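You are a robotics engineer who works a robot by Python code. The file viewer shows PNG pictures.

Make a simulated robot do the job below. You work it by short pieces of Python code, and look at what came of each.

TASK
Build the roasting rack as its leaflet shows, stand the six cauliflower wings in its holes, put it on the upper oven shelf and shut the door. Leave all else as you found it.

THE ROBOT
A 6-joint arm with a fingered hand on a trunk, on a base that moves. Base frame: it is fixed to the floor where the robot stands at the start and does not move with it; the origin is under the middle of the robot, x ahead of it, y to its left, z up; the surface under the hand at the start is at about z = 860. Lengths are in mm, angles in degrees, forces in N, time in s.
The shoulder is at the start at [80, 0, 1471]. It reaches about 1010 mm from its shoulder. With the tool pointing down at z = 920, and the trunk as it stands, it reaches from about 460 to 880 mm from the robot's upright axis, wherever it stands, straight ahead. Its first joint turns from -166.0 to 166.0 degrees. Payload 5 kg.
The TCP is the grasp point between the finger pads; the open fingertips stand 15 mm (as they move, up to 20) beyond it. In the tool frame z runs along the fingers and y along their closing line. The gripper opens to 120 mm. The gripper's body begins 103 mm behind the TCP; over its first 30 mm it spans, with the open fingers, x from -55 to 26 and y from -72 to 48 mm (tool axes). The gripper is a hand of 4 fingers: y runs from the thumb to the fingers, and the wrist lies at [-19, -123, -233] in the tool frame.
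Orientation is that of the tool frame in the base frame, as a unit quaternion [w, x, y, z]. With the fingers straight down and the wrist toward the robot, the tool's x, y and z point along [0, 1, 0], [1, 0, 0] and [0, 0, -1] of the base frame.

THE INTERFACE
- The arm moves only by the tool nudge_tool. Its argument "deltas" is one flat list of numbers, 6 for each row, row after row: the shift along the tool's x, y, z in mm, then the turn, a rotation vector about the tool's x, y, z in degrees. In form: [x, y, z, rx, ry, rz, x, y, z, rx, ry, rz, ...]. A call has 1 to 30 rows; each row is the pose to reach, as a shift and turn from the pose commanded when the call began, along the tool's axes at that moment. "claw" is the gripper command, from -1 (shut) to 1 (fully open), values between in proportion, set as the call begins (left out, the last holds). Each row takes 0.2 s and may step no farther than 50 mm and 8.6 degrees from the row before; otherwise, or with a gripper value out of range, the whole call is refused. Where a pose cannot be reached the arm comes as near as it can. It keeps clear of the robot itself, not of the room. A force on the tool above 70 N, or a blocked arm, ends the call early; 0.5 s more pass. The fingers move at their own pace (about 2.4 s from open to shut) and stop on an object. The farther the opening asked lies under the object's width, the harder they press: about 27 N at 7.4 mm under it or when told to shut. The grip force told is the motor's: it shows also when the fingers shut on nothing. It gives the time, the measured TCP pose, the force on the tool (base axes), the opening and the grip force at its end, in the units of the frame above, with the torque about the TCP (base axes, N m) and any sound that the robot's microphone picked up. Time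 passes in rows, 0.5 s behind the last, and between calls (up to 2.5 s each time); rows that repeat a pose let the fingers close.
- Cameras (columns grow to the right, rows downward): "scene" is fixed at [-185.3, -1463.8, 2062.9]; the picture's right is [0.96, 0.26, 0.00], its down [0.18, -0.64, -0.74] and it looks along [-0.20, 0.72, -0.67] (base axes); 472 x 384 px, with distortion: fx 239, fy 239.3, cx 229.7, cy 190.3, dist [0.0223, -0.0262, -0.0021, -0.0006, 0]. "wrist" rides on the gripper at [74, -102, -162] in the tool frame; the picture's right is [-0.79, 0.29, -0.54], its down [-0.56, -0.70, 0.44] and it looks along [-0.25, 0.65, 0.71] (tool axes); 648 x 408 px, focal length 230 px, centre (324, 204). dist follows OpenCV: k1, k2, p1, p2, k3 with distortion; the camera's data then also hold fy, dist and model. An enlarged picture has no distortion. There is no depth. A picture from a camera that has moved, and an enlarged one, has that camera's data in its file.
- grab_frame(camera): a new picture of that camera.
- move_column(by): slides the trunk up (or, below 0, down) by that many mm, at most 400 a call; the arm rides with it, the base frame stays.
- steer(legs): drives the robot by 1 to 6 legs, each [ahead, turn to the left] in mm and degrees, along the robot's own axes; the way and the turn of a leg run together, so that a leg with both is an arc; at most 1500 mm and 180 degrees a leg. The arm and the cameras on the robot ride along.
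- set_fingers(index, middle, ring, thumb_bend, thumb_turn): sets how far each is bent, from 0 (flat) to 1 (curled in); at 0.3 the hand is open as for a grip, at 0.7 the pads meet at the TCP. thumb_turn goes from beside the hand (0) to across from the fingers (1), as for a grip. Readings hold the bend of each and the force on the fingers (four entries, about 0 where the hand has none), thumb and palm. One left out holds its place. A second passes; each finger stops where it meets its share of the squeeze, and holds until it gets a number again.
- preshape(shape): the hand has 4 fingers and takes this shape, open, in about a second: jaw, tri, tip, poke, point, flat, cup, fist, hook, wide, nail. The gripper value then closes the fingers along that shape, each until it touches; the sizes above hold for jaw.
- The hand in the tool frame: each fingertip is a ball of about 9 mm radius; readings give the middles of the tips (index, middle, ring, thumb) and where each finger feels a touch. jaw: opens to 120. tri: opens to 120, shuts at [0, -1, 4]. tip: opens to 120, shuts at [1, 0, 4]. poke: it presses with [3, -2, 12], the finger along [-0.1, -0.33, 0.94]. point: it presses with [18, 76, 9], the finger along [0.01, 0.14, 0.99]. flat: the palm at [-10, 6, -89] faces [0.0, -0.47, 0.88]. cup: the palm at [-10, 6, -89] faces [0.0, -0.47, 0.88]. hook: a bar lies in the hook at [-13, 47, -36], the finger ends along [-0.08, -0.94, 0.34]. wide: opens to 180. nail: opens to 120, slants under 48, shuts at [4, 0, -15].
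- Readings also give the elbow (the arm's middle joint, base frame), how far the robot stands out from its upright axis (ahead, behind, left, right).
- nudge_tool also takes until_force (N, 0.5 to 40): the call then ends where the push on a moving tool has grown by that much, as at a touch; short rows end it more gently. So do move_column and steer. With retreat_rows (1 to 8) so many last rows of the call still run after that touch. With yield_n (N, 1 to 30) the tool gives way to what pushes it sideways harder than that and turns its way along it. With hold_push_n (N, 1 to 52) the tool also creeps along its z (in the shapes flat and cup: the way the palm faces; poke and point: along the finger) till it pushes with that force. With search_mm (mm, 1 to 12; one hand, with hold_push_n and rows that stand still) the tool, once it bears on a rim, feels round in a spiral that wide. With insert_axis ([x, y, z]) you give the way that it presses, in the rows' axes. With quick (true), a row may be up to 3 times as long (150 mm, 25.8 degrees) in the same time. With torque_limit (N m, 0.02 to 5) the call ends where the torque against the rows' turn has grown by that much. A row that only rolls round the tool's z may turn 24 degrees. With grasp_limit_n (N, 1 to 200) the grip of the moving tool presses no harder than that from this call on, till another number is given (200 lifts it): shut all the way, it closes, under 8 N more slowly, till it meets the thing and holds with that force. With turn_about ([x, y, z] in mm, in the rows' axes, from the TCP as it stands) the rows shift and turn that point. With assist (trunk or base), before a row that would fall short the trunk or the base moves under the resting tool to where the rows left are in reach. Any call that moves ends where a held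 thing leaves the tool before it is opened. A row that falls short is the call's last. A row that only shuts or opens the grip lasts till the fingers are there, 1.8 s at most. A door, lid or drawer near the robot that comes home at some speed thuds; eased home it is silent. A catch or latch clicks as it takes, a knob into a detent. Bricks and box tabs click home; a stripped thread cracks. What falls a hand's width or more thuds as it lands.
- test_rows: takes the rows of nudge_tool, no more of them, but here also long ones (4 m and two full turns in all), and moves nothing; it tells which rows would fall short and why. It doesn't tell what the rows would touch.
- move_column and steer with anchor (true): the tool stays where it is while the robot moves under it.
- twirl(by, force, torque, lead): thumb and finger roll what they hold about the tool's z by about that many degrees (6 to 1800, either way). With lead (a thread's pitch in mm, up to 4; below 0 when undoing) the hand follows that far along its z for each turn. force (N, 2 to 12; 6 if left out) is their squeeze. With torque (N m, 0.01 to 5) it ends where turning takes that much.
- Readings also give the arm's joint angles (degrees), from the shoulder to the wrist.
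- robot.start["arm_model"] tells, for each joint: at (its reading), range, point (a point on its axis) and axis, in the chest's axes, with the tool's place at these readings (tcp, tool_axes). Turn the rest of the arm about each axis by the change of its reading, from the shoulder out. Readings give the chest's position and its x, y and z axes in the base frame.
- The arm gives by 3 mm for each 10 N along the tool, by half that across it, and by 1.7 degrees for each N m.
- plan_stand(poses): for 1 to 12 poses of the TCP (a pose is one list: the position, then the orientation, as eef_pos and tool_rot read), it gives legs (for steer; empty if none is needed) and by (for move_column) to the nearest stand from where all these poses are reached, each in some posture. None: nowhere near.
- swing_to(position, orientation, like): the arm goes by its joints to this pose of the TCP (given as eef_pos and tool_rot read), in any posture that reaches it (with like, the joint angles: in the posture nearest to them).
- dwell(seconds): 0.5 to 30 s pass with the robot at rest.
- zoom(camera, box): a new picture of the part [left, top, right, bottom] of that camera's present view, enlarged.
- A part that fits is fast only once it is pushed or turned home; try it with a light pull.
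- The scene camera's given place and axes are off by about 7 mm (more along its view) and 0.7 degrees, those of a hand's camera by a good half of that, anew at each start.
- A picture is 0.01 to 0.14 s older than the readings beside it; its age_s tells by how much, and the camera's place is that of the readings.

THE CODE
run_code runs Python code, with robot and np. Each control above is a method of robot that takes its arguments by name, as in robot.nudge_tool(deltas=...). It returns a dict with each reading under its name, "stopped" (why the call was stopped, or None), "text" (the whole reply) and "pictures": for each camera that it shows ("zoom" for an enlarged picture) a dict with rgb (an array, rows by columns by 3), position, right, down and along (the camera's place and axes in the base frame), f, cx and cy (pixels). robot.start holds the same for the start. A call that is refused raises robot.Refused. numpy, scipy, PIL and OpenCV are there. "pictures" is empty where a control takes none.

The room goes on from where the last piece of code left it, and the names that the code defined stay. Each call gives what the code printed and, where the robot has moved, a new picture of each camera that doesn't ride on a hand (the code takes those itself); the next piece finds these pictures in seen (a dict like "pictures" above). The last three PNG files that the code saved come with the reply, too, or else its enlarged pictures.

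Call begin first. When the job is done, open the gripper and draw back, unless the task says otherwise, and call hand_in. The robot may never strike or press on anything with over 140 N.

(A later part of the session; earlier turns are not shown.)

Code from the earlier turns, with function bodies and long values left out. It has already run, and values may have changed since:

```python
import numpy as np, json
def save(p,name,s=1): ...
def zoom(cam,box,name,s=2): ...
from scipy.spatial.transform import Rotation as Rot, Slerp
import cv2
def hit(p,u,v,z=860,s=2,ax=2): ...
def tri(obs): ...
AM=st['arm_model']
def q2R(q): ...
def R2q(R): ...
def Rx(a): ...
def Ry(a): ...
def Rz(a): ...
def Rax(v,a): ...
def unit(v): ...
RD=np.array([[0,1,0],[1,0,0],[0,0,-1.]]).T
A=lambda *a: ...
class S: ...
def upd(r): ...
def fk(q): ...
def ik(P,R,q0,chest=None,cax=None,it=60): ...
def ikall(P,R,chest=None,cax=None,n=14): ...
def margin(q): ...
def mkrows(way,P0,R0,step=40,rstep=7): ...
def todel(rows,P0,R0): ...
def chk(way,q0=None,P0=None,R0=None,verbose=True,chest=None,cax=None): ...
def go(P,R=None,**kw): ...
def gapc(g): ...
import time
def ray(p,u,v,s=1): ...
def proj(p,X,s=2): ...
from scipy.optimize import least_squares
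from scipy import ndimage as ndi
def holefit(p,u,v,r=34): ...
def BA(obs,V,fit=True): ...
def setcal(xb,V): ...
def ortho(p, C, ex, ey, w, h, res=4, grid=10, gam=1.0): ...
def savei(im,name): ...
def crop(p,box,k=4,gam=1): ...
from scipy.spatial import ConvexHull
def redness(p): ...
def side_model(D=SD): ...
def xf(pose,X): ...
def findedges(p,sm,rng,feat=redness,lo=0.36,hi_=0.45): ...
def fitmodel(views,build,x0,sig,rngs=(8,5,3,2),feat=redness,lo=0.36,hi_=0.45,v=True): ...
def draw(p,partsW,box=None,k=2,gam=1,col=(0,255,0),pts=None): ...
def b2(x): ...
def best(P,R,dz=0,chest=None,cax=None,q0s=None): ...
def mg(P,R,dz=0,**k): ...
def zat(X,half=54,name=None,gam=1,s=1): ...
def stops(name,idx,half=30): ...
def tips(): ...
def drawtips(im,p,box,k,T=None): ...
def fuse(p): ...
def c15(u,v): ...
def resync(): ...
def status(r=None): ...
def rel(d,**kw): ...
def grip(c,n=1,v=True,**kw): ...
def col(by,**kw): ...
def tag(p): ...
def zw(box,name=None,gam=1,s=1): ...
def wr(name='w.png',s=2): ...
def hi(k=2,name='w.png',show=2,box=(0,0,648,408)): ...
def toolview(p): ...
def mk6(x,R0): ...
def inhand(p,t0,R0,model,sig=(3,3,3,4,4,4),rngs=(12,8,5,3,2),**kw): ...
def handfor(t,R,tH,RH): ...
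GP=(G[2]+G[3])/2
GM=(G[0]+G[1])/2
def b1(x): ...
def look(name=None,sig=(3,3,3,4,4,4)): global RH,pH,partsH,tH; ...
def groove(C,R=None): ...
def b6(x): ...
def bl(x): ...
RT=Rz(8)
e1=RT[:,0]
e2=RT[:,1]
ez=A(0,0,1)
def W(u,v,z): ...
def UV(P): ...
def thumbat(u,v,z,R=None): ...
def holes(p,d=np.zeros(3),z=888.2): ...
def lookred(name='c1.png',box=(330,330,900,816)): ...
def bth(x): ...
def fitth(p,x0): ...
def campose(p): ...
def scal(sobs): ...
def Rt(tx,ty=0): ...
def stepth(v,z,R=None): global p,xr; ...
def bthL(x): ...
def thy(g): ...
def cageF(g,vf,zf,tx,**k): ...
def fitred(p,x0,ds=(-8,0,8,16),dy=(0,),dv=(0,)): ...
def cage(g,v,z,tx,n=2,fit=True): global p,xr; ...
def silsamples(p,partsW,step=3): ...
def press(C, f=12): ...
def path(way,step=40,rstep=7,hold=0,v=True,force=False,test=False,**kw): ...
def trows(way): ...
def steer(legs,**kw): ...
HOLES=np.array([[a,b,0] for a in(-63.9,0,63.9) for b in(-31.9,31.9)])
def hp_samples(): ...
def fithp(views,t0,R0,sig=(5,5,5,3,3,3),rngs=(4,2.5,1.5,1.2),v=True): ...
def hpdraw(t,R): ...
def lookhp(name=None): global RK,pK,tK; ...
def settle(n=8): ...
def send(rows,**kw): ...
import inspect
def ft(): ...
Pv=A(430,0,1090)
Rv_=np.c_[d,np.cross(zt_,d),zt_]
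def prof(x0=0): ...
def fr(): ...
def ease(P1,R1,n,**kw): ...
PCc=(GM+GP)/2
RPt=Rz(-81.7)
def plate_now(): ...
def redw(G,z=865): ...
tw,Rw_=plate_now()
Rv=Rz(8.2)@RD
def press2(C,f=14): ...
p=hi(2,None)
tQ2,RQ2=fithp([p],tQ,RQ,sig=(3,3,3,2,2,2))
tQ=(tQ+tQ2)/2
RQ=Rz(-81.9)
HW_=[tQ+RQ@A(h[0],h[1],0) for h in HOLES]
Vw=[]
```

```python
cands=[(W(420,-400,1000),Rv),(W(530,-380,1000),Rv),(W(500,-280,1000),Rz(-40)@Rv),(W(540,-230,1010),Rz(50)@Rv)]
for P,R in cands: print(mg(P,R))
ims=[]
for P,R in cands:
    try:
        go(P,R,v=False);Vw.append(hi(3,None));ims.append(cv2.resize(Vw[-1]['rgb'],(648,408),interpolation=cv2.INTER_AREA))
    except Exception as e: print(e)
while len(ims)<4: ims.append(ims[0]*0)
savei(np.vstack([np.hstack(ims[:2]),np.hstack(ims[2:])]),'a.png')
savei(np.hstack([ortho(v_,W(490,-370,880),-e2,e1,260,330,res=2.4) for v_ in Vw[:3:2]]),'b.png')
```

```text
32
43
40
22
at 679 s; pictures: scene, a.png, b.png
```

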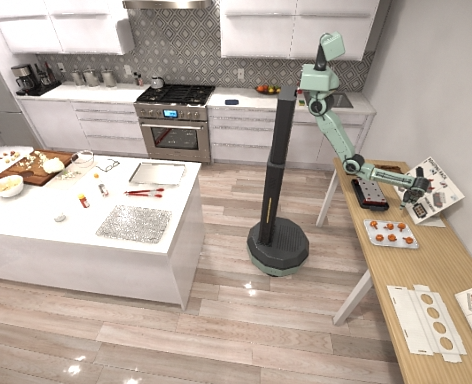

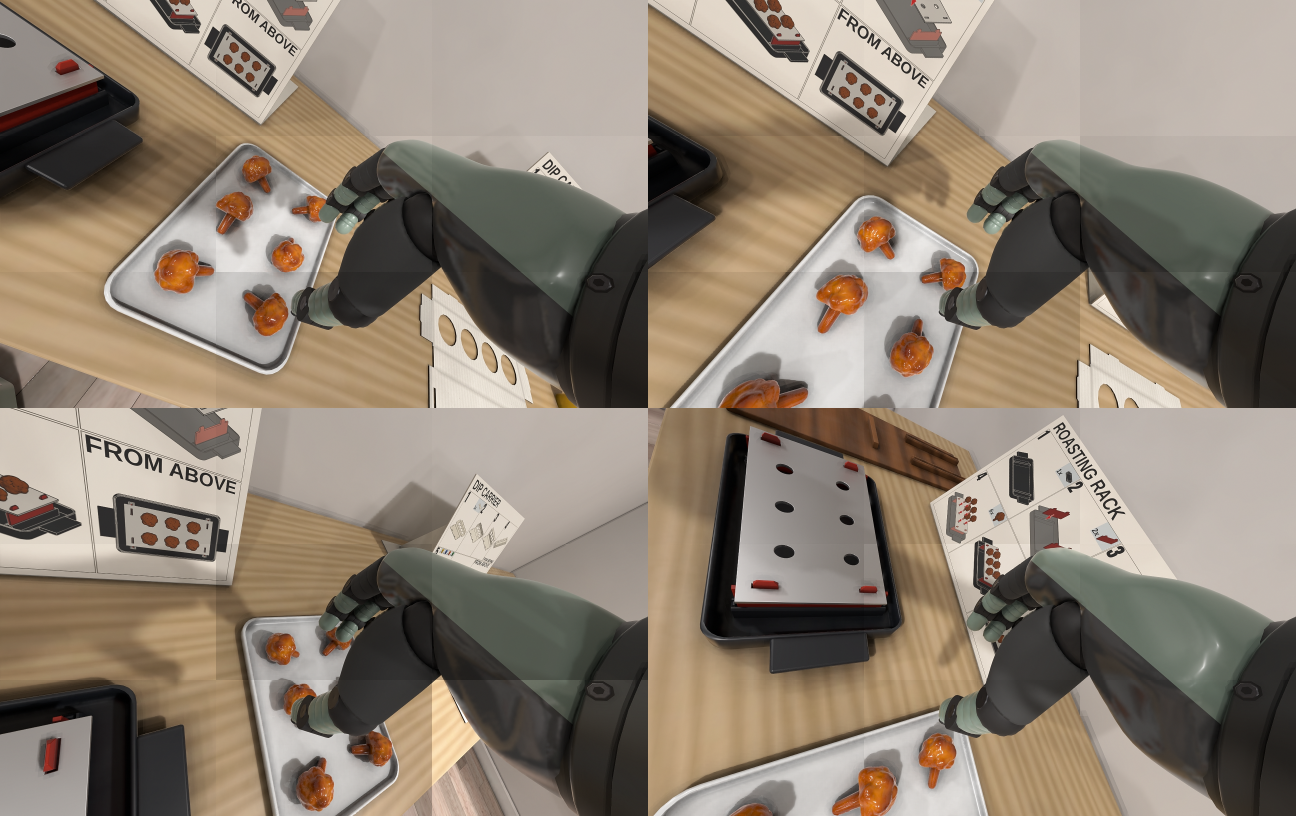

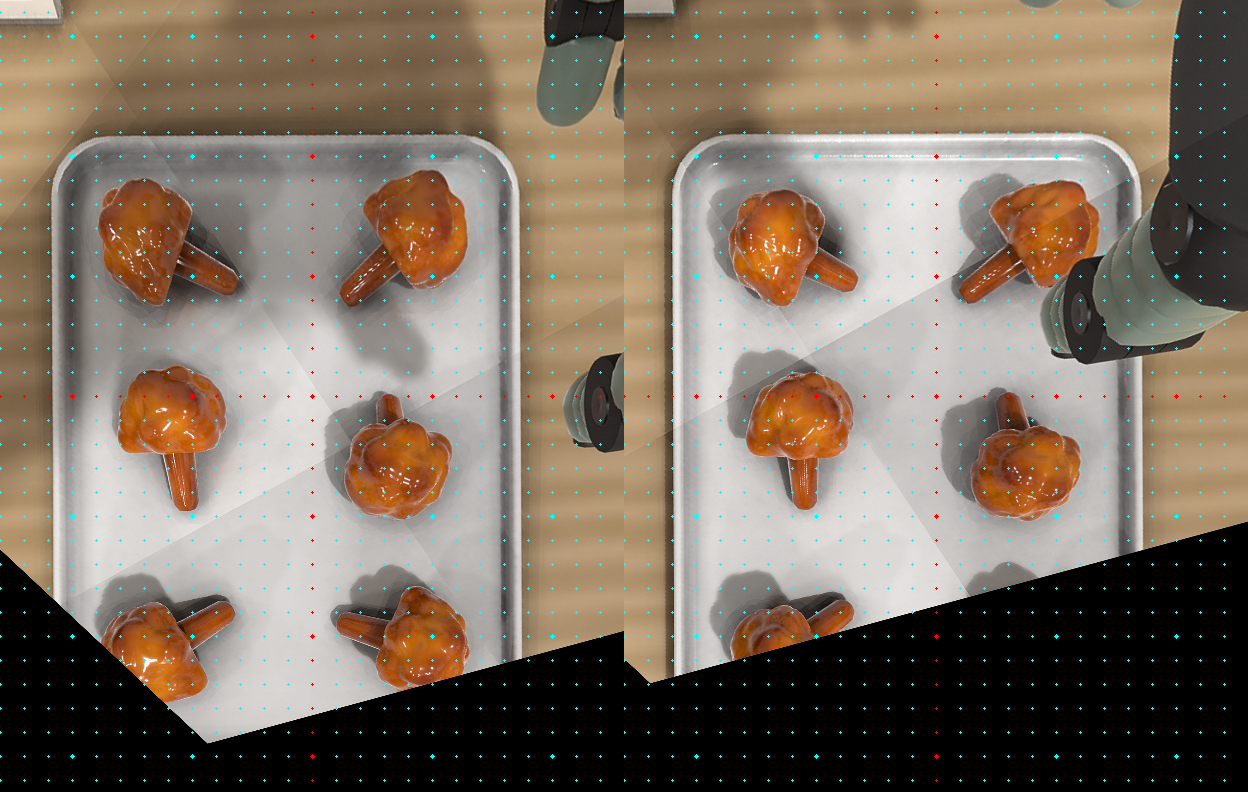

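```python
def wmask(p):
    if 'wm' in p: return p['wm']
    im=cv2.GaussianBlur(p['rgb'].astype(np.float32),(0,0),0.7);R_,G_,B_=im[...,0],im[...,1],im[...,2]
    m=((R_-B_)>0.56*R_)&(R_>45)&(G_<0.68*R_)
    m=ndi.binary_fill_holes(ndi.binary_closing(m,iterations=2));m=ndi.binary_opening(m,iterations=2)
    p['wm']=m;return m
ang=np.linspace(0,2*np.pi,24,endpoint=False)
def frame(a):
    a=unit(a);b=unit(np.cross(a,A(0.13,0.21,1)) if abs(a[2])<0.9 else np.cross(a,A(1,0,0)));return a,b,np.cross(a,b)
def wingparts(C,a,D):
    # C centre of the head's underside, a along the stem toward its tip
    a,b,c=frame(a);ring=np.cos(ang)[:,None]*b+np.sin(ang)[:,None]*c
    Rh,Hh,h0,Ls,r0,r1=D
    hd=[C+ring*Rh*0.93]+[C-a*(h0+(Hh-h0)*np.sin(t))+ring*Rh*np.cos(t) for t in np.radians([0,15,30,45,60,75,88])]
    st_=[C+ring*r0,C+a*(Ls-1)+ring*r1,C+a*Ls+ring*r1*0.7]
    return [np.vstack(hd),np.vstack(st_)]
def sdist(uv,q):
    h=ConvexHull(uv).equations;return (q@h[:,:2].T+h[:,2]).max(1)
def wcont(p,parts,grow=25):
    m=wmask(p);H,Wd=m.shape;uv=proj(p,np.vstack(parts),1);c=proj(p,parts[0].mean(0),1)[0]
    if not(0<c[0]<Wd and 0<c[1]<H): return None
    lab,n=ndi.label(m);mm=np.zeros(m.shape,np.uint8)
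    for P_ in parts: u=proj(p,P_,1);cv2.fillConvexPoly(mm,u[ConvexHull(u).vertices].astype(np.int32),1)
    ids=[i for i in np.unique(lab[mm>0]) if i>0 and (lab[mm>0]==i).sum()>0.25*(lab==i).sum()]
    if not ids: return None
    cs=cv2.findContours(np.isin(lab,ids).astype(np.uint8),cv2.RETR_EXTERNAL,cv2.CHAIN_APPROX_NONE)[0]
    q=np.vstack([c_[:,0] for c_ in cs]).astype(float);q=q[(q[:,0]>4)&(q[:,1]>4)&(q[:,0]<Wd-5)&(q[:,1]<H-5)]
    return q[::max(1,len(q)//220)]
def azel(az,el): return A(np.cos(np.radians(az))*np.cos(np.radians(el)),np.sin(np.radians(az))*np.cos(np.radians(el)),np.sin(np.radians(el)))
D0=A(22,30,8,32,7,5)
def fitwing(views,C0,a0,D=D0,sig=(15,15,8,.4,.4),sD=(3,4,4,5,1.5,1.5),v=True):
    a0,b0,c0=frame(a0);sg=np.r_[sig,sD].astype(float);y=np.zeros(11)
    un=lambda y:(C0+y[:3]*sg[:3],unit(a0+b0*y[3]*sg[3]+c0*y[4]*sg[4]),D+y[5:]*sg[5:])
    for it,fs in enumerate((3,1,0.6)):
        parts=wingparts(*un(y));E=[(p,wcont(p,parts)) for p in views];E=[(p,q) for p,q in E if q is not None and len(q)>20]
        def f(y):
            C,a,D_=un(y);parts=wingparts(C,a,D_);res=[]
            for p,q in E:
                o,M=campose(p);sc=(M[:,2]@(C-o))/p['f']
                res.append((np.minimum(*[sdist(proj(p,P_,1),q) for P_ in parts])+0.5)*sc)
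            return np.r_[np.concatenate(res),y*1.5]
        s=least_squares(f,y,loss='cauchy' if it else 'soft_l1',f_scale=fs,diff_step=None,x_scale=1.0,max_nfev=40);y=s.x
    C,a,D_=un(y)
    if v: print('views',len(E),'med',np.median(np.abs(s.fun)).round(2),'C',UV(C).round(1),'az',np.degrees(np.arctan2(a[1],a[0])).round(0),'el',np.degrees(np.arcsin(a[2])).round(0),'D',D_.round(1))
    return C,a,D_
init=[((550,-312),-115),((548,-407),135),((470,-313),-175),((462,-404),5),((392,-312),-55),((391,-407),70)]
WG=[]
for (u,v),az in init:
    WG.append(fitwing(Vw,W(u,v,883),azel(az+8,-25)))
for k,nm in ((1,'a.png'),(0,'b.png')):
    savei(draw(Vw[k],sum([wingparts(*w) for w in WG],[]),(250,350,1150,1224),1.2),nm)
```

```text
views 5 med 0.72 C [ 547.6 -313.7  881.3] az -101.0 el -20.0 D [20.1 30.1  8.3 25.9  5.6  3.6]
views 4 med 0.64 C [ 549.2 -405.4  882.6] az 131.0 el -31.0 D [21.1 29.7  0.4 28.3  5.9  4.3]
views 5 med 0.85 C [ 468.9 -314.4  882.9] az -168.0 el -22.0 D [21.3 29.7  0.5 26.8  5.5  4.3]
views 3 med 0.74 C [ 463.6 -405.   881.7] az 8.0 el -29.0 D [20.4 21.8  9.8 34.9  5.6  1.6]
views 3 med 0.92 C [ 386.8 -314.4  880.2] az -47.0 el -23.0 D [19.6 28.4  7.7 26.8  4.6  3.8]
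views 3 med 0.8 C [ 385.2 -417.4  888.3] az 81.0 el -35.0 D [21.  15.9 -9.  43.   6.8  3.8]
at 679 s; pictures: a.png, b.png
```

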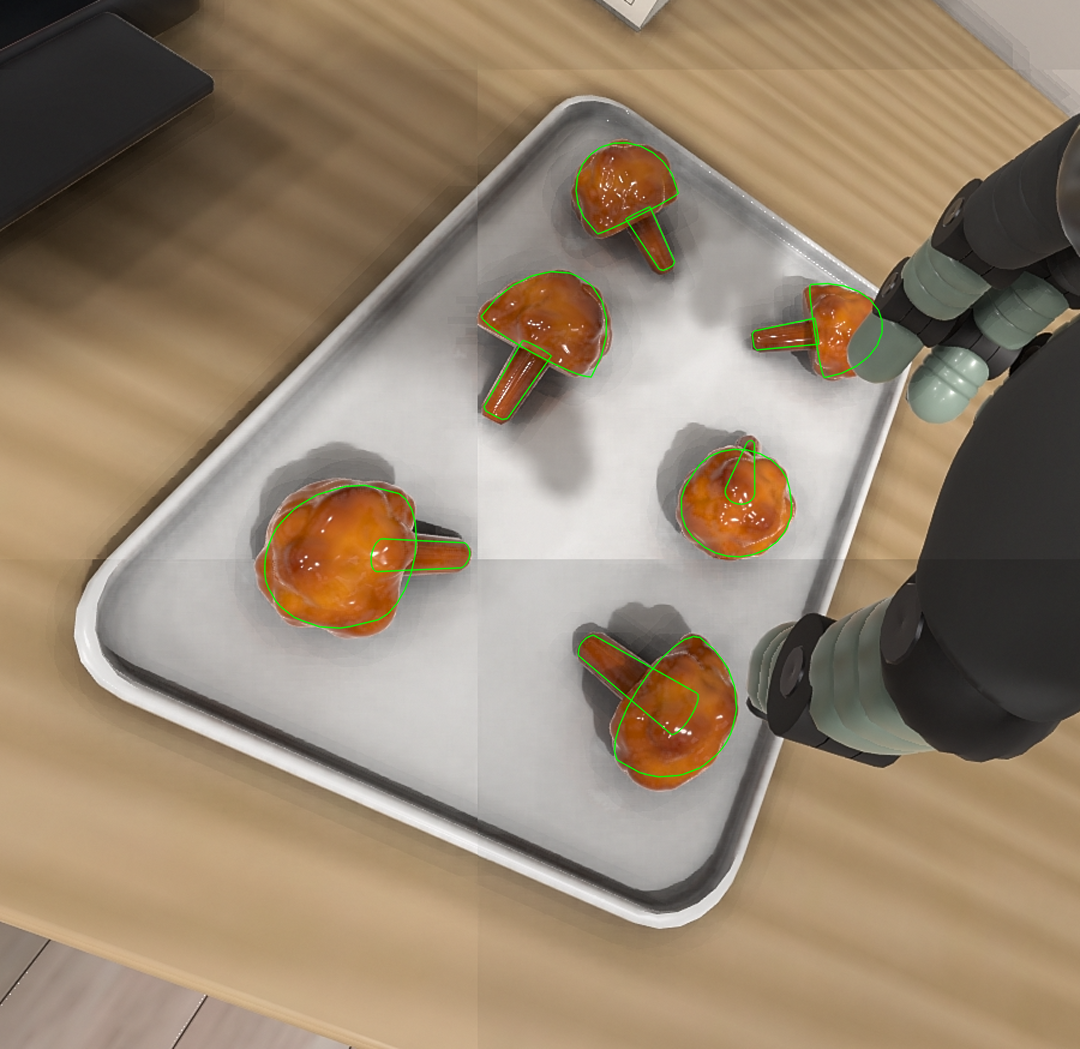

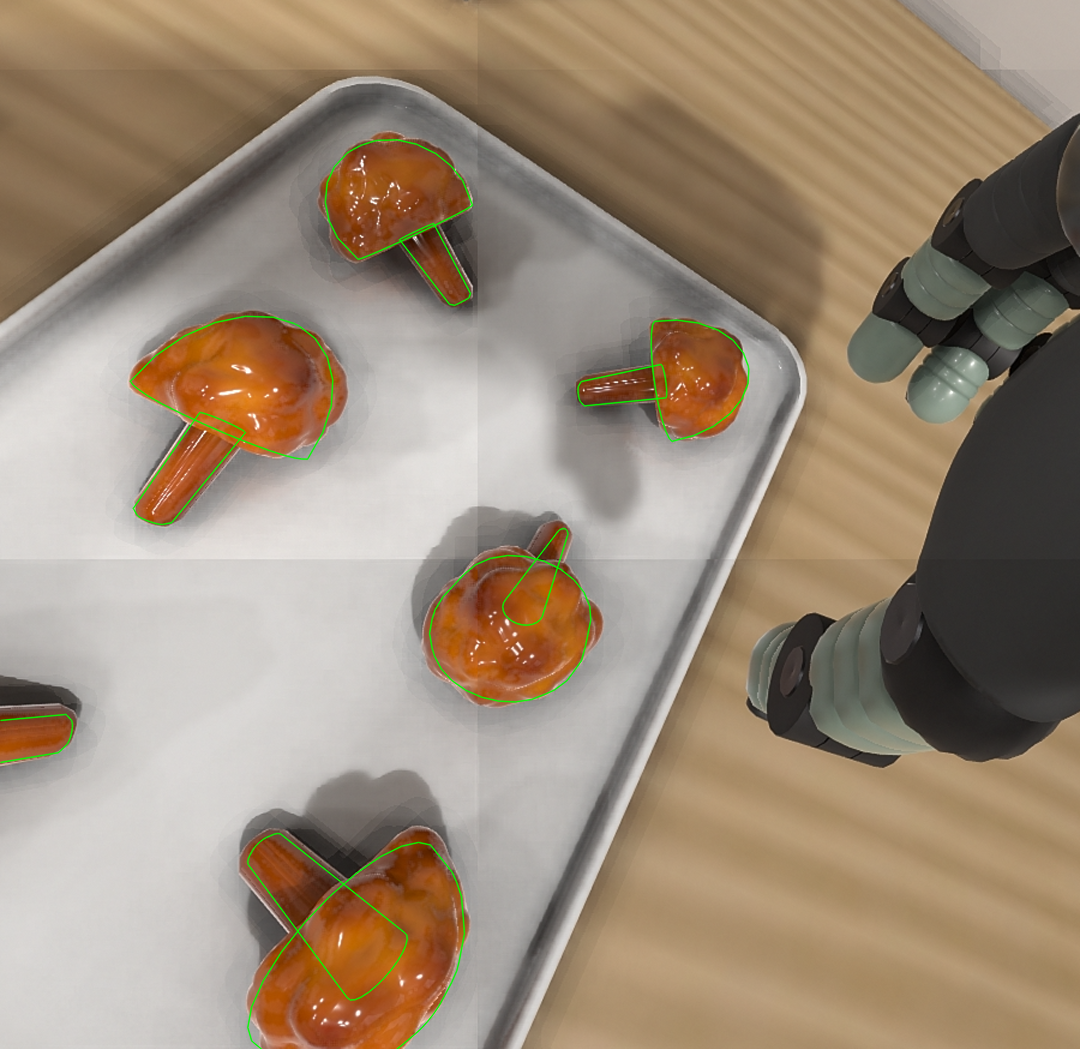

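```python
D0=A(21,29.5,5,27,5.8,4.2)
WG=[fitwing(Vw,w[0] if i!=5 else W(391,-407,882),azel(np.degrees(np.arctan2(w[1][1],w[1][0])),-27),D0,sig=(10,10,2,.3,.06),sD=(.5,.5,.5,.5,.2,.2)) for i,w in enumerate(WG)]
savei(draw(Vw[1],sum([wingparts(*w) for w in WG],[]),(250,350,1150,1224),1.2),'a.png')
go(Pv,Rv_,v=False)
ims=[]
for sh in ('tip','tri'):
    upd(robot.preshape(shape=sh));grip(gapc(56),7,v=False);fr();grip(gapc(43),4,v=False);fr();ims.append(cv2.resize(prof(),None,fx=0.66,fy=0.66,interpolation=cv2.INTER_AREA))
    ims.append(cv2.resize(hi(2,None,box=(162,150,486,354))['rgb'],ims[-1].shape[1::-1]))
savei(np.vstack([np.hstack(ims[:2]),np.hstack(ims[2:])]),'b.png')
```

```text
views 5 med 0.71 C [ 548.2 -313.   880.7] az -98.0 el -26.0 D [20.1 29.7  6.8 27.3  5.6  3.8]
views 4 med 0.64 C [ 549.2 -405.4  882.6] az 131.0 el -31.0 D [21.1 29.7  0.4 28.3  5.8  4.2]
views 5 med 0.85 C [ 469.  -314.4  882.8] az -168.0 el -22.0 D [21.4 29.6  0.5 26.9  5.7  4.2]
views 3 med 0.75 C [ 464.  -405.   881.6] az 9.0 el -27.0 D [20.5 23.2  9.2 33.8  5.8  1.5]
views 3 med 0.89 C [ 386.6 -314.1  880.2] az -47.0 el -24.0 D [20.  28.4  5.1 27.1  4.4  4.1]
views 3 med 0.82 C [ 387.5 -410.2  883.1] az 81.0 el -34.0 D [21.  25.1  0.2 33.5  5.8  4. ]
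685.9 gap 55.0 grip 0.0 [0.1, 0.0, 0.0, 0.1, 0.0, 0.0] F [-0.05, 0.02, 0.03] T [-0.02, 0.02, -0.02]
  tips [[0.5, 36.1, 4.7], [-10.5, -4.2, -56.0], [-33.1, -8.1, -64.5], [-0.4, -38.5, 2.3]] 
  touch None
687.5 gap 41.9 grip 0.0 [0.0, 0.0, 0.0, 0.1, 0.1, 0.0] F [0.05, -0.29, 0.02] T [0.02, -0.01, 0.01]
  tips [[-0.1, 29.8, 4.7], [-10.9, -3.1, -55.6], [-33.1, -8.1, -64.5], [-0.5, -32.1, 2.7]] 
  touch None
691.1 gap 55.0 grip 0.0 [0.1, 0.0, 0.0, 0.0, 0.0, 0.0] F [-0.02, -0.17, 0.02] T [0.0, 0.01, -0.04]
  tips [[10.6, 36.3, 4.2], [-10.9, 37.0, 4.8], [-33.6, -7.7, -66.2], [0.1, -37.9, 4.0]] 
  touch None
692.8 gap 41.8 grip 0.1 [0.1, 0.1, 0.0, 0.0, 0.0, 0.1] F [-0.02, -0.18, -0.1] T [0.04, 0.01, 0.01]
  tips [[11.0, 30.5, 5.4], [-10.7, 31.0, 4.7], [-33.6, -7.7, -66.2], [-0.2, -32.1, 3.3]] 
  touch None
at 693 s; pictures: scene, a.png, b.png
```

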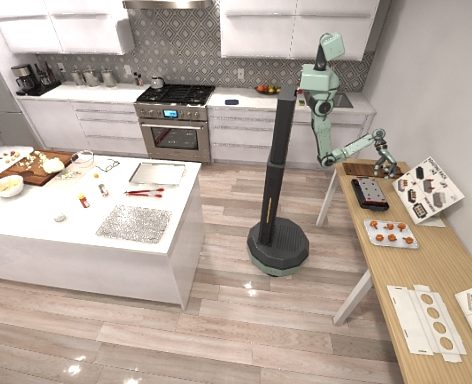

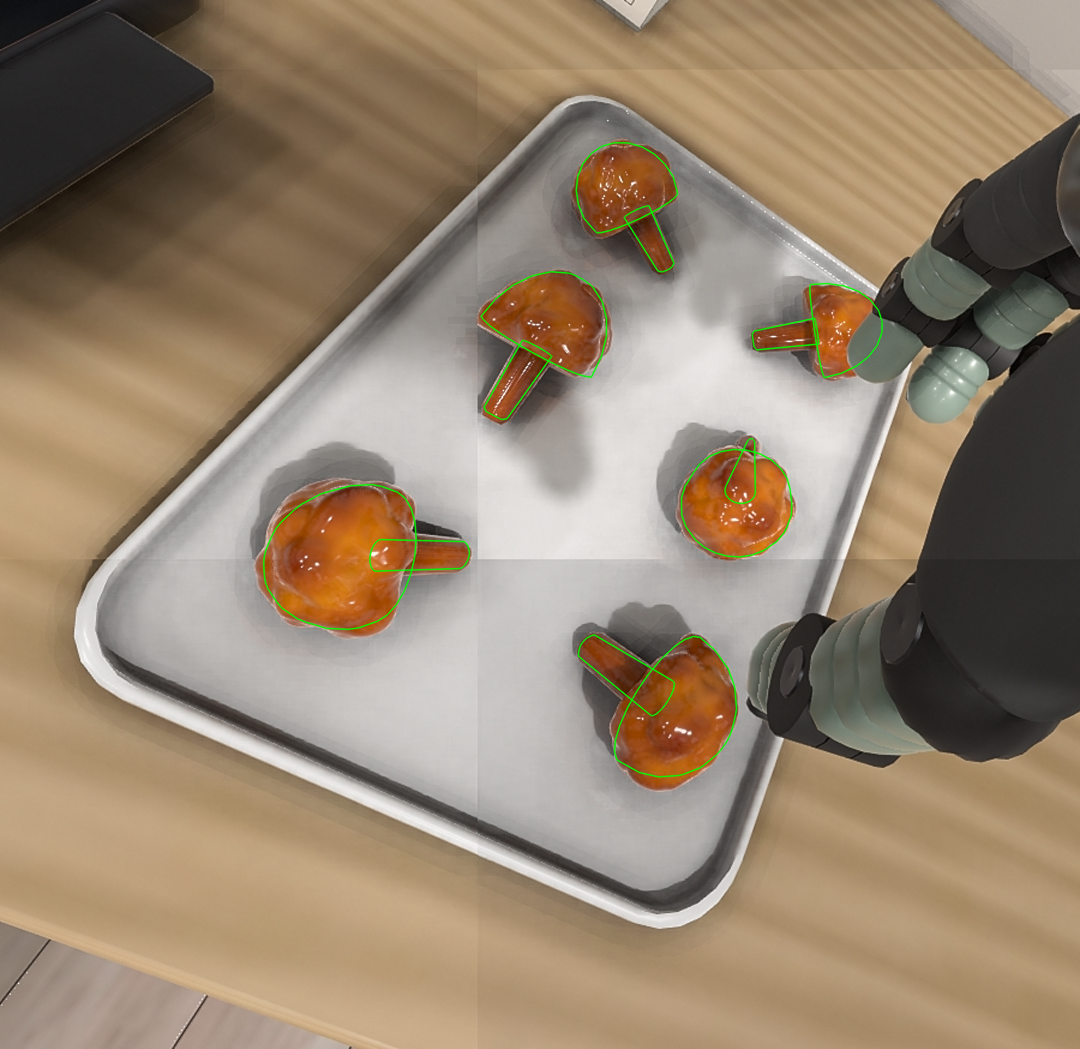

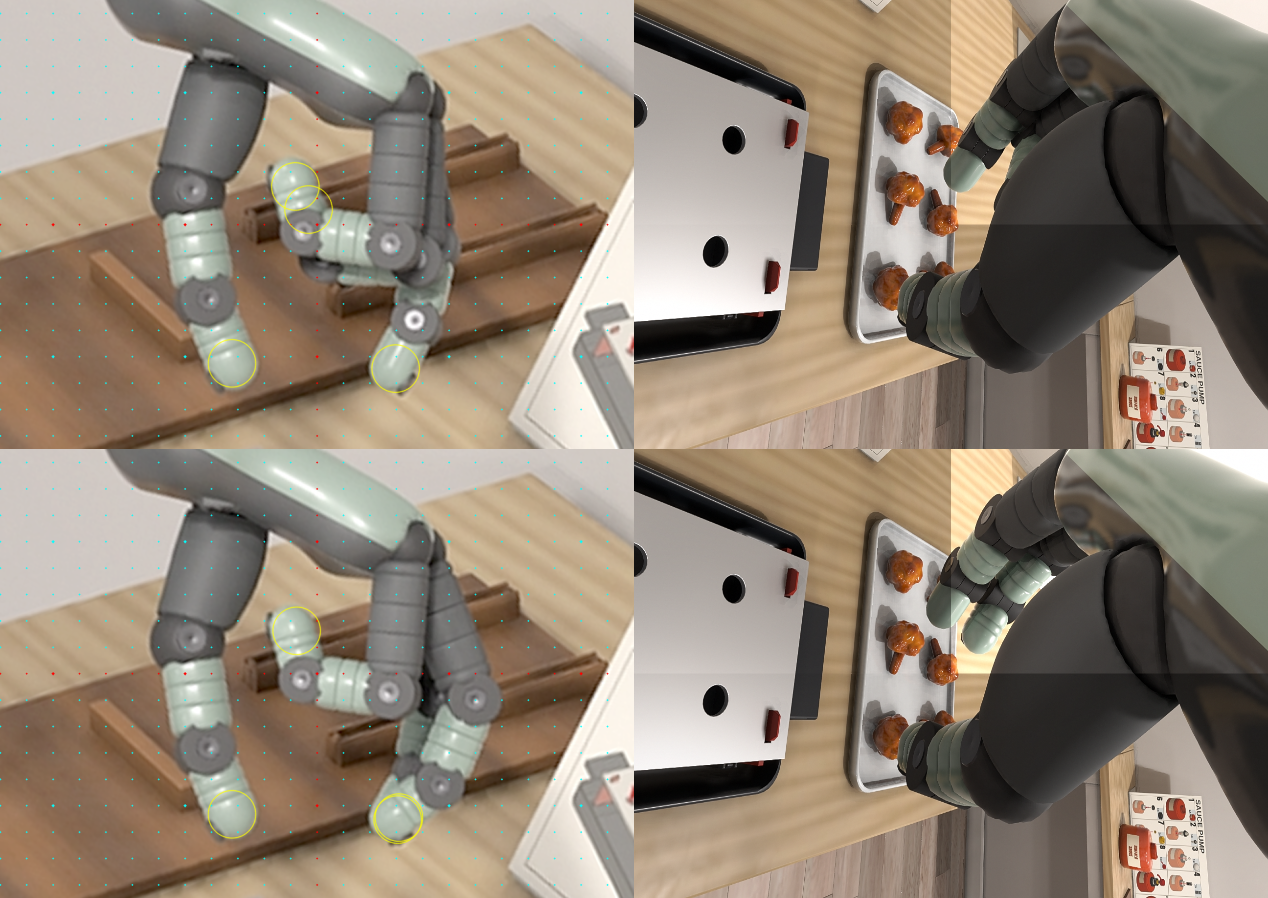

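```python
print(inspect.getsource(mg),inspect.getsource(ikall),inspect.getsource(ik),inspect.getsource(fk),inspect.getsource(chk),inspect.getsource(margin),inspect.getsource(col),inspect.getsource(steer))
print([j['range'] for j in AM['joints']] if isinstance(AM,dict) and 'joints' in AM else AM)
def fitwing(views,C0,a0,D=None,sig=(15,15,8,.4,.4),sD=(.7,1,1,.7,.2,.2),v=True,wp=4):
    D=D0 if D is None else D
    a0,b0,c0=frame(a0);sg=np.r_[sig,sD].astype(float);y=np.zeros(11)
    un=lambda y:(C0+y[:3]*sg[:3],unit(a0+b0*y[3]*sg[3]+c0*y[4]*sg[4]),D+y[5:]*sg[5:])
    for it,fs in enumerate((3,1.2,0.7)):
        parts=wingparts(*un(y));E=[(p,wcont(p,parts)) for p in views];E=[(p,q) for p,q in E if q is not None and len(q)>20]
        def f(y):
            C,a,D_=un(y);parts=wingparts(C,a,D_);res=[]
            for p,q in E:
                o,M=campose(p);sc=(M[:,2]@(C-o))/p['f']
                res.append((np.minimum(*[sdist(proj(p,P_,1),q) for P_ in parts])+1.0)*sc)
            e=np.concatenate(res);e=np.sign(e)*fs*np.sqrt(np.log1p((e/fs)**2))
            return np.r_[e,y*wp]
        s=least_squares(f,y,max_nfev=40);y=s.x
    C,a,D_=un(y)
    if v: print('views',len(E),'med',np.median(np.abs(s.fun)).round(2),'C',C.round(1),'uv',UV(C).round(1),'az',np.degrees(np.arctan2(a[1],a[0])).round(0),'el',np.degrees(np.arcsin(a[2])).round(0),'D',D_.round(1))
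    return C,a,D_
D0=A(21.3,29.5,5,27.3,6,4.4)
WG=[fitwing(Vw,w[0],azel(np.degrees(np.arctan2(w[1][1],w[1][0])),-27),sig=(10,10,3,.3,.08)) for i,w in enumerate(WG)]
savei(draw(Vw[1],sum([wingparts(*w) for w in WG],[]),(250,350,1150,1224),1.0),'a.png')
```

```text
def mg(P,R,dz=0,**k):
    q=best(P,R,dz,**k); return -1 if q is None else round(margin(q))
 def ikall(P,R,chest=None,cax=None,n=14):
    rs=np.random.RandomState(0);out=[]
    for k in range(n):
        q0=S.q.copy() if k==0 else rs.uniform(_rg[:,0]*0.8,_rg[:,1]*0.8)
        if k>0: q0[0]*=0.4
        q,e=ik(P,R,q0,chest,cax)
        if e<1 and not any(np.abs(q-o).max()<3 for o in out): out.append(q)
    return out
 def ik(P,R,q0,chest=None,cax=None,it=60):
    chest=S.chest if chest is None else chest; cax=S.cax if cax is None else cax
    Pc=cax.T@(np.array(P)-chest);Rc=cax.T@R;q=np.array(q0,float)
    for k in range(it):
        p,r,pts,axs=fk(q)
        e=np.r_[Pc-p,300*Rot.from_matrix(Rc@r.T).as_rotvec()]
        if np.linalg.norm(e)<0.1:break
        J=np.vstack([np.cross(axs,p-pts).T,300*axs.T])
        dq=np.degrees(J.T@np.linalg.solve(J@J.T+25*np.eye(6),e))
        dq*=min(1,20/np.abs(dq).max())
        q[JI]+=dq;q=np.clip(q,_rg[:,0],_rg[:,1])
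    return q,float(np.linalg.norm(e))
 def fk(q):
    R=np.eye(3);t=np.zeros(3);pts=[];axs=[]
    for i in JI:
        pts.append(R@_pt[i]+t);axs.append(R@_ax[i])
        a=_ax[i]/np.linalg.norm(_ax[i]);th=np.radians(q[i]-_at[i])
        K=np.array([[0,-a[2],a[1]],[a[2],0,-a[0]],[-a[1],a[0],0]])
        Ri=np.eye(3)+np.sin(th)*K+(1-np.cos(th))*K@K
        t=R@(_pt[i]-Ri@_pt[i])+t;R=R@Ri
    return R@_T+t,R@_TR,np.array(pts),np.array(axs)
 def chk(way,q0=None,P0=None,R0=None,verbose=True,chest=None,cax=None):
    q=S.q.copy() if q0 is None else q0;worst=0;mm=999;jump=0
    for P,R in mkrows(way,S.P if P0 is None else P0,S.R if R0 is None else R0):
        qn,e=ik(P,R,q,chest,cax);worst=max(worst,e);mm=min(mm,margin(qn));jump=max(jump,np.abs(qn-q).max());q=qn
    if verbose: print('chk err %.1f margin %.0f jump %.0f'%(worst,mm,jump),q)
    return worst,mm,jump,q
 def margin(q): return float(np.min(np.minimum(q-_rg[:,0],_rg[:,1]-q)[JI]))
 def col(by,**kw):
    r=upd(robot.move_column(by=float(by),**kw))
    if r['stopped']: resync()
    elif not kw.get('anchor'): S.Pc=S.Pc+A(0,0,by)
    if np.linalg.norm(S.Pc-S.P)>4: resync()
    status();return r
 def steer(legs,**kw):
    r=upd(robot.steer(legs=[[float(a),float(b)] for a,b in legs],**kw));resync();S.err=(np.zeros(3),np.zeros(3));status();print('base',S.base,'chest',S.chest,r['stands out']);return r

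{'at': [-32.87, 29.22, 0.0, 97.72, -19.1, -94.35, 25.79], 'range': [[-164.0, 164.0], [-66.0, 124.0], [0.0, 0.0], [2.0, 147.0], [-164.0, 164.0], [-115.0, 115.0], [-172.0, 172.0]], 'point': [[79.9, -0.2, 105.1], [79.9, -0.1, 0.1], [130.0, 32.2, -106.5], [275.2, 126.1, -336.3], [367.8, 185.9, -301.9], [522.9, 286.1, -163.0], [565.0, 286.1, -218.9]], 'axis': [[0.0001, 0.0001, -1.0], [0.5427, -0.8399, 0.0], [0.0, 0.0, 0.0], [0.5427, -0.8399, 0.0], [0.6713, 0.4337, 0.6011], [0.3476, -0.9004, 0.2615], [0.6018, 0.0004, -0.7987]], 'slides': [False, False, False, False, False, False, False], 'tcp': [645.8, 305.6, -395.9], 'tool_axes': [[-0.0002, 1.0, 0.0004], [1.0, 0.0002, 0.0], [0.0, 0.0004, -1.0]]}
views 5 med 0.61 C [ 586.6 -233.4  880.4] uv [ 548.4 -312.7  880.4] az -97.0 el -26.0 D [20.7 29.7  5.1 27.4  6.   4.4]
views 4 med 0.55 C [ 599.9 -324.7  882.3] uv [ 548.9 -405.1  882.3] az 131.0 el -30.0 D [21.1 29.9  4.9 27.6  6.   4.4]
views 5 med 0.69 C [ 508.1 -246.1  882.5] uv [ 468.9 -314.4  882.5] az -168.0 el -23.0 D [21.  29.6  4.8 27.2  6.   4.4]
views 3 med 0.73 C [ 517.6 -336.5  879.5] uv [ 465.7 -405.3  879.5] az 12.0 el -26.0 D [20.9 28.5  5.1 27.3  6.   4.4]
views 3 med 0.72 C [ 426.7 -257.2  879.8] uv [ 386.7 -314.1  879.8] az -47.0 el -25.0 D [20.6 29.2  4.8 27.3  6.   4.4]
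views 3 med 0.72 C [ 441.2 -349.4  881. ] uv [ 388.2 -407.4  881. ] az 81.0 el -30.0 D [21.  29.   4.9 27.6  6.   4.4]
at 693 s; pictures: a.png
```

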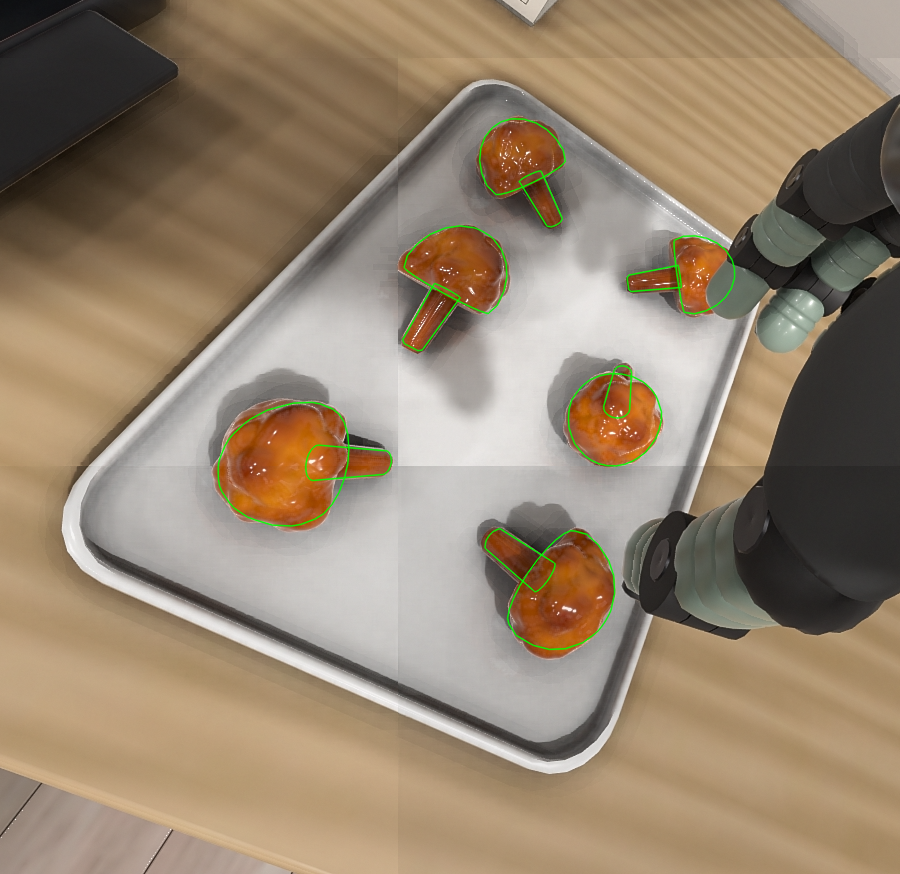

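```python
def chain(pts,n=4):
    out=[]
    for a,b in zip(pts[:-1],pts[1:]):
        for t in np.linspace(0,1,n): out.append(np.array(a)*(1-t)+np.array(b)*t)
    return out
def handsph(gap=56,shape='tip'):
    h=gap/2+9
    s=chain([(0,-h,3,10),(0,-h-9,-23,11),(0,-h*0.5-32,-64,14),(0,-40,-100,18)])
    s+=chain([(0,h,4.7,10),(2,h+7,-15,10),(4,h*0.6+27,-42,10.5),(8,38,-88,11)])
    s+=[(0,-h-3,11,5),(0,h+2,12,5)]
    if shape=='tip': s+=chain([(-14,36,-88,11),(-13,34,-40,10),(-11,2,-36,10),(-10,-4,-56,9)])
    s+=chain([(-36,33,-85,11),(-35,29,-43,10),(-34,-5,-47,10),(-33,-8,-64,9)])
    for x in(-40,-14,12): s+=chain([(x,35,-98,16),(x,-60,-140,18)])
    s+=chain([(-19,-70,-160,45),(-19,-123,-233,58)])+[(74,-102,-162,30)]
    return np.array(s,float)
def sdbox(X,lo,hi_):
    c=(np.array(lo)+hi_)/2;h=(np.array(hi_)-np.array(lo))/2;d=np.abs(X-c)-h
    return np.linalg.norm(np.maximum(d,0),axis=-1)+np.minimum(d.max(-1),0)
left=set(range(6));filled=set()
def envd(X,skip=None,left_=None,filled_=None):
    U=X@RT;ds={'table':U[:,2]-862.5}
    q=np.abs(U[:,:2]-A(467,-359.3))-A(132-25,97.5-25);d2=np.linalg.norm(np.maximum(q,0),axis=1)+np.minimum(q.max(1),0)-25
    ds['rim']=np.hypot(np.maximum(np.abs(d2+3)-4,0),np.maximum(U[:,2]-880,0))
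    ds['rack']=sdbox(U,(376,-125,860),(507,125,920));ds['pan']=sdbox(U,(345,-185,860),(538,185,888))
    ds['tab']=np.min([sdbox(U,(441.6+a-9,b-3,900),(441.6+a+9,b+3,929)) for a in(-46,46) for b in(-108,108)],0)
    ds['leaf']=np.maximum((660+(U[:,2]-864)/1.74-U[:,0])*0.867,np.maximum(-262-U[:,1],U[:,2]-1126))
    for i in (left if left_ is None else left_):
        if i==skip: continue
        C,a,_=WG[i];ds['w%d'%i]=np.minimum(np.linalg.norm(X-(C-7*a),axis=1)-23,np.linalg.norm(X-(C+22*a),axis=1)-7)
    for j in (filled if filled_ is None else filled_): ds['h%d'%j]=np.linalg.norm(X-(HW_[j]+A(0,0,7)),axis=1)-23.5
    return ds
def clear(P,R,gap=56,**k):
    s=handsph(gap);ds=envd(P+s[:,:3]@R.T,**k);m={n:(d-s[:,3]).min() for n,d in ds.items()};n=min(m,key=m.get);return round(m[n],1),n
PIN=A(0,-1,3.7)
def gpose(i,s,phi,ax=7.0):
    C,a,_=WG[i];h=unit(A(a[0],a[1],0));f=np.radians(phi)
    z=-ez*np.cos(f)+h*np.sin(f);x=s*(h*np.cos(f)+ez*np.sin(f));R=np.c_[x,np.cross(z,x),z]
    return C-a*ax-R@PIN,R
def mq(P,R,dz=0):
    # margin in the present arm branch
    best_=(-1,None)
    for q0 in ([20,30,0,70,0,-70,0],[20,30,0,70,40,-70,-90],[20,30,0,70,-40,-70,90],[20,30,0,70,60,-60,-150],[20,30,0,70,-60,-60,150]):
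        q,e=ik(P,R,A(*q0),S.chest+A(0,0,dz))
        if e<1 and q[5]<0 and margin(q)>best_[0]: best_=(round(margin(q)),q.round(0))
    return best_
for i in range(6):
    for s in(1,-1):
        print(i,s,[(phi,clear(*gpose(i,s,phi),skip=i),mq(*gpose(i,s,phi))[0]) for phi in(15,30,45)],mq(*gpose(i,s,30))[1])
```

```text
0 1 [(15, (np.float64(-1.7), 'rim'), -1), (30, (np.float64(-1.8), 'rim'), -1), (45, (np.float64(-20.0), 'leaf'), -1)] None
0 -1 [(15, (np.float64(-4.1), 'rim'), 60), (30, (np.float64(-4.0), 'rim'), 58), (45, (np.float64(-9.9), 'tab'), 50)] [ 12.  25.   0.  60. -29. -47.  -2.]
1 1 [(15, (np.float64(-0.7), 'rim'), -1), (30, (np.float64(-0.5), 'rim'), -1), (45, (np.float64(-0.3), 'rim'), -1)] None
1 -1 [(15, (np.float64(1.4), 'rim'), -1), (30, (np.float64(1.3), 'rim'), -1), (45, (np.float64(1.2), 'rim'), -1)] None
2 1 [(15, (np.float64(-1.6), 'rim'), -1), (30, (np.float64(-1.5), 'rim'), -1), (45, (np.float64(-12.2), 'w0'), -1)] None
2 -1 [(15, (np.float64(1.0), 'rim'), 34), (30, (np.float64(0.9), 'rim'), -1), (45, (np.float64(0.9), 'rim'), -1)] None
3 1 [(15, (np.float64(-3.6), 'rim'), 58), (30, (np.float64(-3.6), 'rim'), 71), (45, (np.float64(-15.7), 'w5'), 69)] [ 31.  14.   0.  73. -14. -43.  63.]
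3 -1 [(15, (np.float64(-1.2), 'rim'), -1), (30, (np.float64(-1.2), 'rim'), -1), (45, (np.float64(-1.3), 'rim'), -1)] None
4 1 [(15, (np.float64(0.3), 'rim'), 16), (30, (np.float64(0.4), 'rim'), 24), (45, (np.float64(-0.7), 'rim'), 17)] [  9.  14.   0.  73. -46. -91. 139.]
4 -1 [(15, (np.float64(2.0), 'rim'), 37), (30, (np.float64(1.9), 'rim'), 50), (45, (np.float64(0.4), 'rim'), 55)] [  40.    4.    0.   89.   37.  -65. -101.]
5 1 [(15, (np.float64(1.2), 'rim'), 47), (30, (np.float64(1.2), 'rim'), 36), (45, (np.float64(1.1), 'rim'), -1)] [ 53.  36.   0.  38.  49. -70. -50.]
5 -1 [(15, (np.float64(-1.1), 'rim'), -1), (30, (np.float64(-1.0), 'rim'), -1), (45, (np.float64(-0.8), 'rim'), -1)] None
at 693 s; pictures: none, as the robot has not moved
```

```python
rows=[]
for z in (872,880):
    ims=[ortho(Vw[k],W(560,-290,z),-e2,e1,80,100,res=4,gam=0.9) for k in (0,1,3,4)]
    rows.append(np.hstack(ims))
savei(np.vstack(rows),'a.png')
print([UV(campose(Vw[k])[0]).round(0) for k in (0,1,2,3,4)])
savei(ortho(Vw[1],W(467,-359,876),-e2,e1,220,290,res=3.5),'b.png')
```

```text
[array([ 397., -377., 1138.]), array([ 318., -326., 1163.]), array([ 429., -307., 1163.]), array([ 469., -157., 1163.]), array([ 417., -261., 1174.])]
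at 693 s; pictures: a.png, b.png
```

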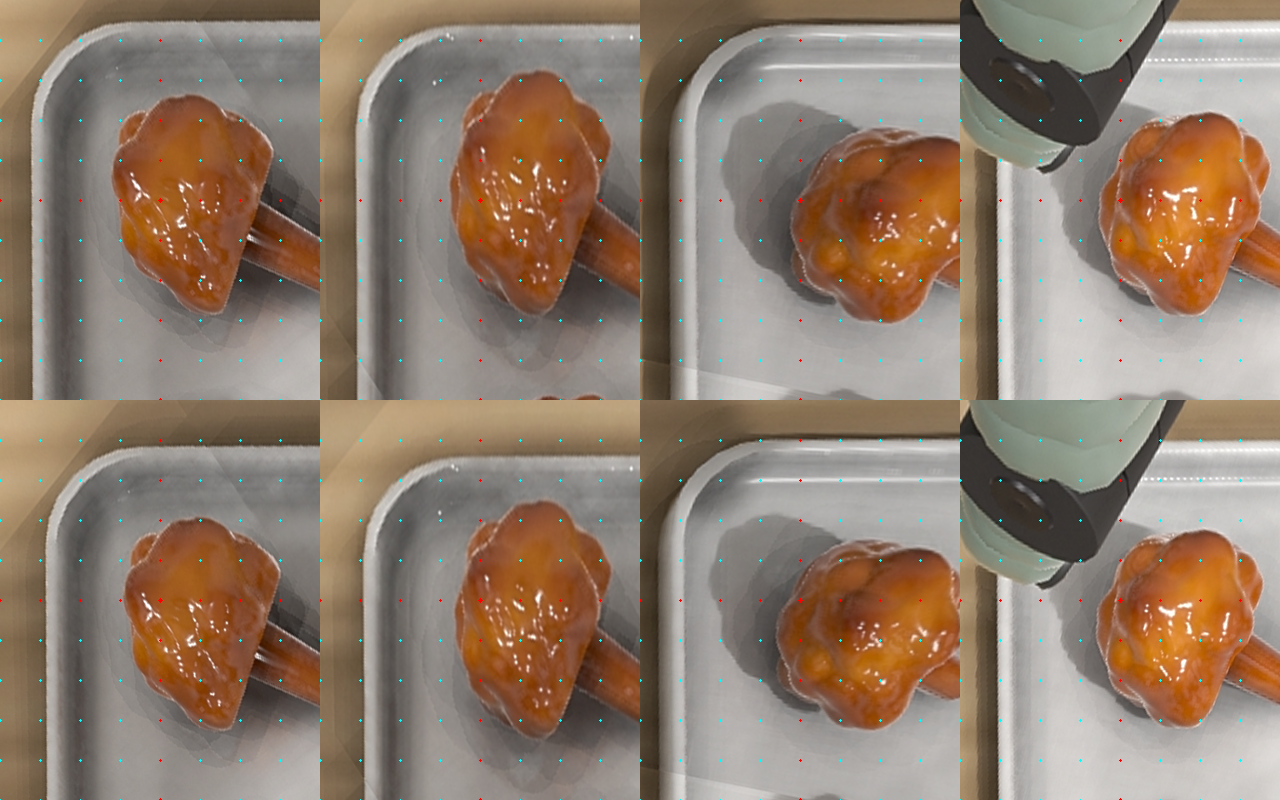

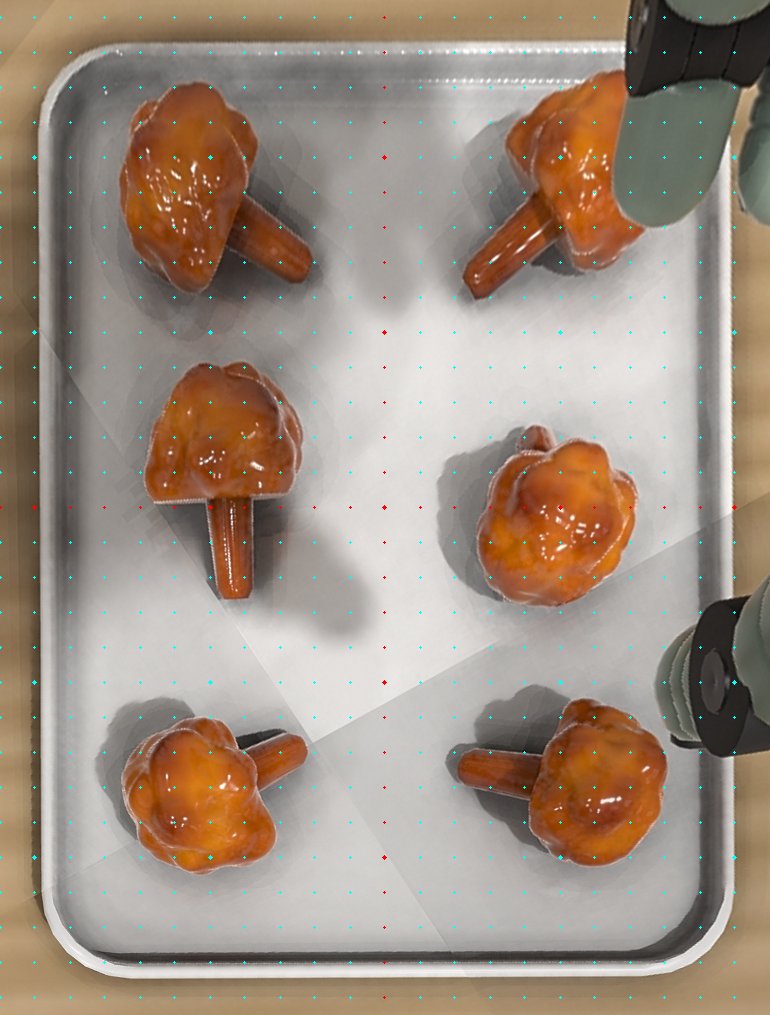

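```python
src=inspect.getsource(envd).replace("q=np.abs(U[:,:2]-A(467,-359.3))-A(132-25,97.5-25)","q=np.abs(U[:,:2]-A(467,-359.5))-A(133.3-25,99-25)").replace("np.maximum(np.abs(d2+3)-4,0),np.maximum(U[:,2]-880,0)","np.maximum(np.abs(d2+3)-3,0),np.maximum(U[:,2]-875,0)")
exec(src)
Q0S=[A(*q) for q in ([20,30,0,70,0,-70,0],[20,30,0,70,40,-70,-100],[20,30,0,70,-40,-70,100])]
def mq(P,R,ch=None):
    best_=(-1,None);ch=S.chest if ch is None else ch
    for q0 in Q0S:
        q,e=ik(P,R,q0,ch,np.eye(3),it=30)
        if e<1 and q[5]<-15:
            m=min(margin(q),q[3]-10,q[1]+25)
            if m>best_[0]: best_=(round(m),q.round(0))
    return best_
t0=time.time()
for ch in (A(-130,0,1517),A(-50,0,1517),A(-50,0,1450),A(0,-100,1517),A(0,-100,1450)):
    print(ch,[[mq(*gpose(i,s,30),ch)[0] for s in(1,-1)] for i in range(6)])
print(time.time()-t0)
for i in range(6): print(i,[[clear(*gpose(i,s,phi),54,skip=i) for phi in (25,35)] for s in(1,-1)])
```

```text
[-130.    0. 1517.] [[-1, 50], [-1, -1], [-1, -1], [39, -1], [23, 29], [29, -1]]
[ -50.    0. 1517.] [[-1, 37], [-1, -1], [-1, 22], [29, -1], [22, 21], [34, -1]]
[ -50.    0. 1450.] [[-1, 37], [-1, -1], [-1, 14], [29, 9], [15, 21], [26, -1]]
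[   0. -100. 1517.] [[-1, 28], [-1, -1], [-1, 11], [15, 9], [11, 6], [29, -1]]
[   0. -100. 1450.] [[-1, 28], [-1, -1], [-1, 3], [15, 1], [3, 6], [22, -1]]
1.1552815437316895
0 [[(np.float64(3.6), 'rim'), (np.float64(1.3), 'leaf')], [(np.float64(1.5), 'rim'), (np.float64(1.6), 'rim')]]
1 [[(np.float64(4.9), 'rim'), (np.float64(5.1), 'rim')], [(np.float64(6.9), 'rim'), (np.float64(6.9), 'rim')]]
2 [[(np.float64(4.1), 'rim'), (np.float64(-3.3), 'w0')], [(np.float64(5.4), 'rim'), (np.float64(5.7), 'rim')]]
3 [[(np.float64(1.9), 'rim'), (np.float64(-7.3), 'w5')], [(np.float64(4.1), 'rim'), (np.float64(4.3), 'rim')]]
4 [[(np.float64(5.0), 'rim'), (np.float64(5.1), 'rim')], [(np.float64(6.8), 'rim'), (np.float64(6.7), 'rim')]]
5 [[(np.float64(6.6), 'rim'), (np.float64(6.6), 'rim')], [(np.float64(4.4), 'rim'), (np.float64(4.4), 'rim')]]
at 693 s; pictures: none, as the robot has not moved
```

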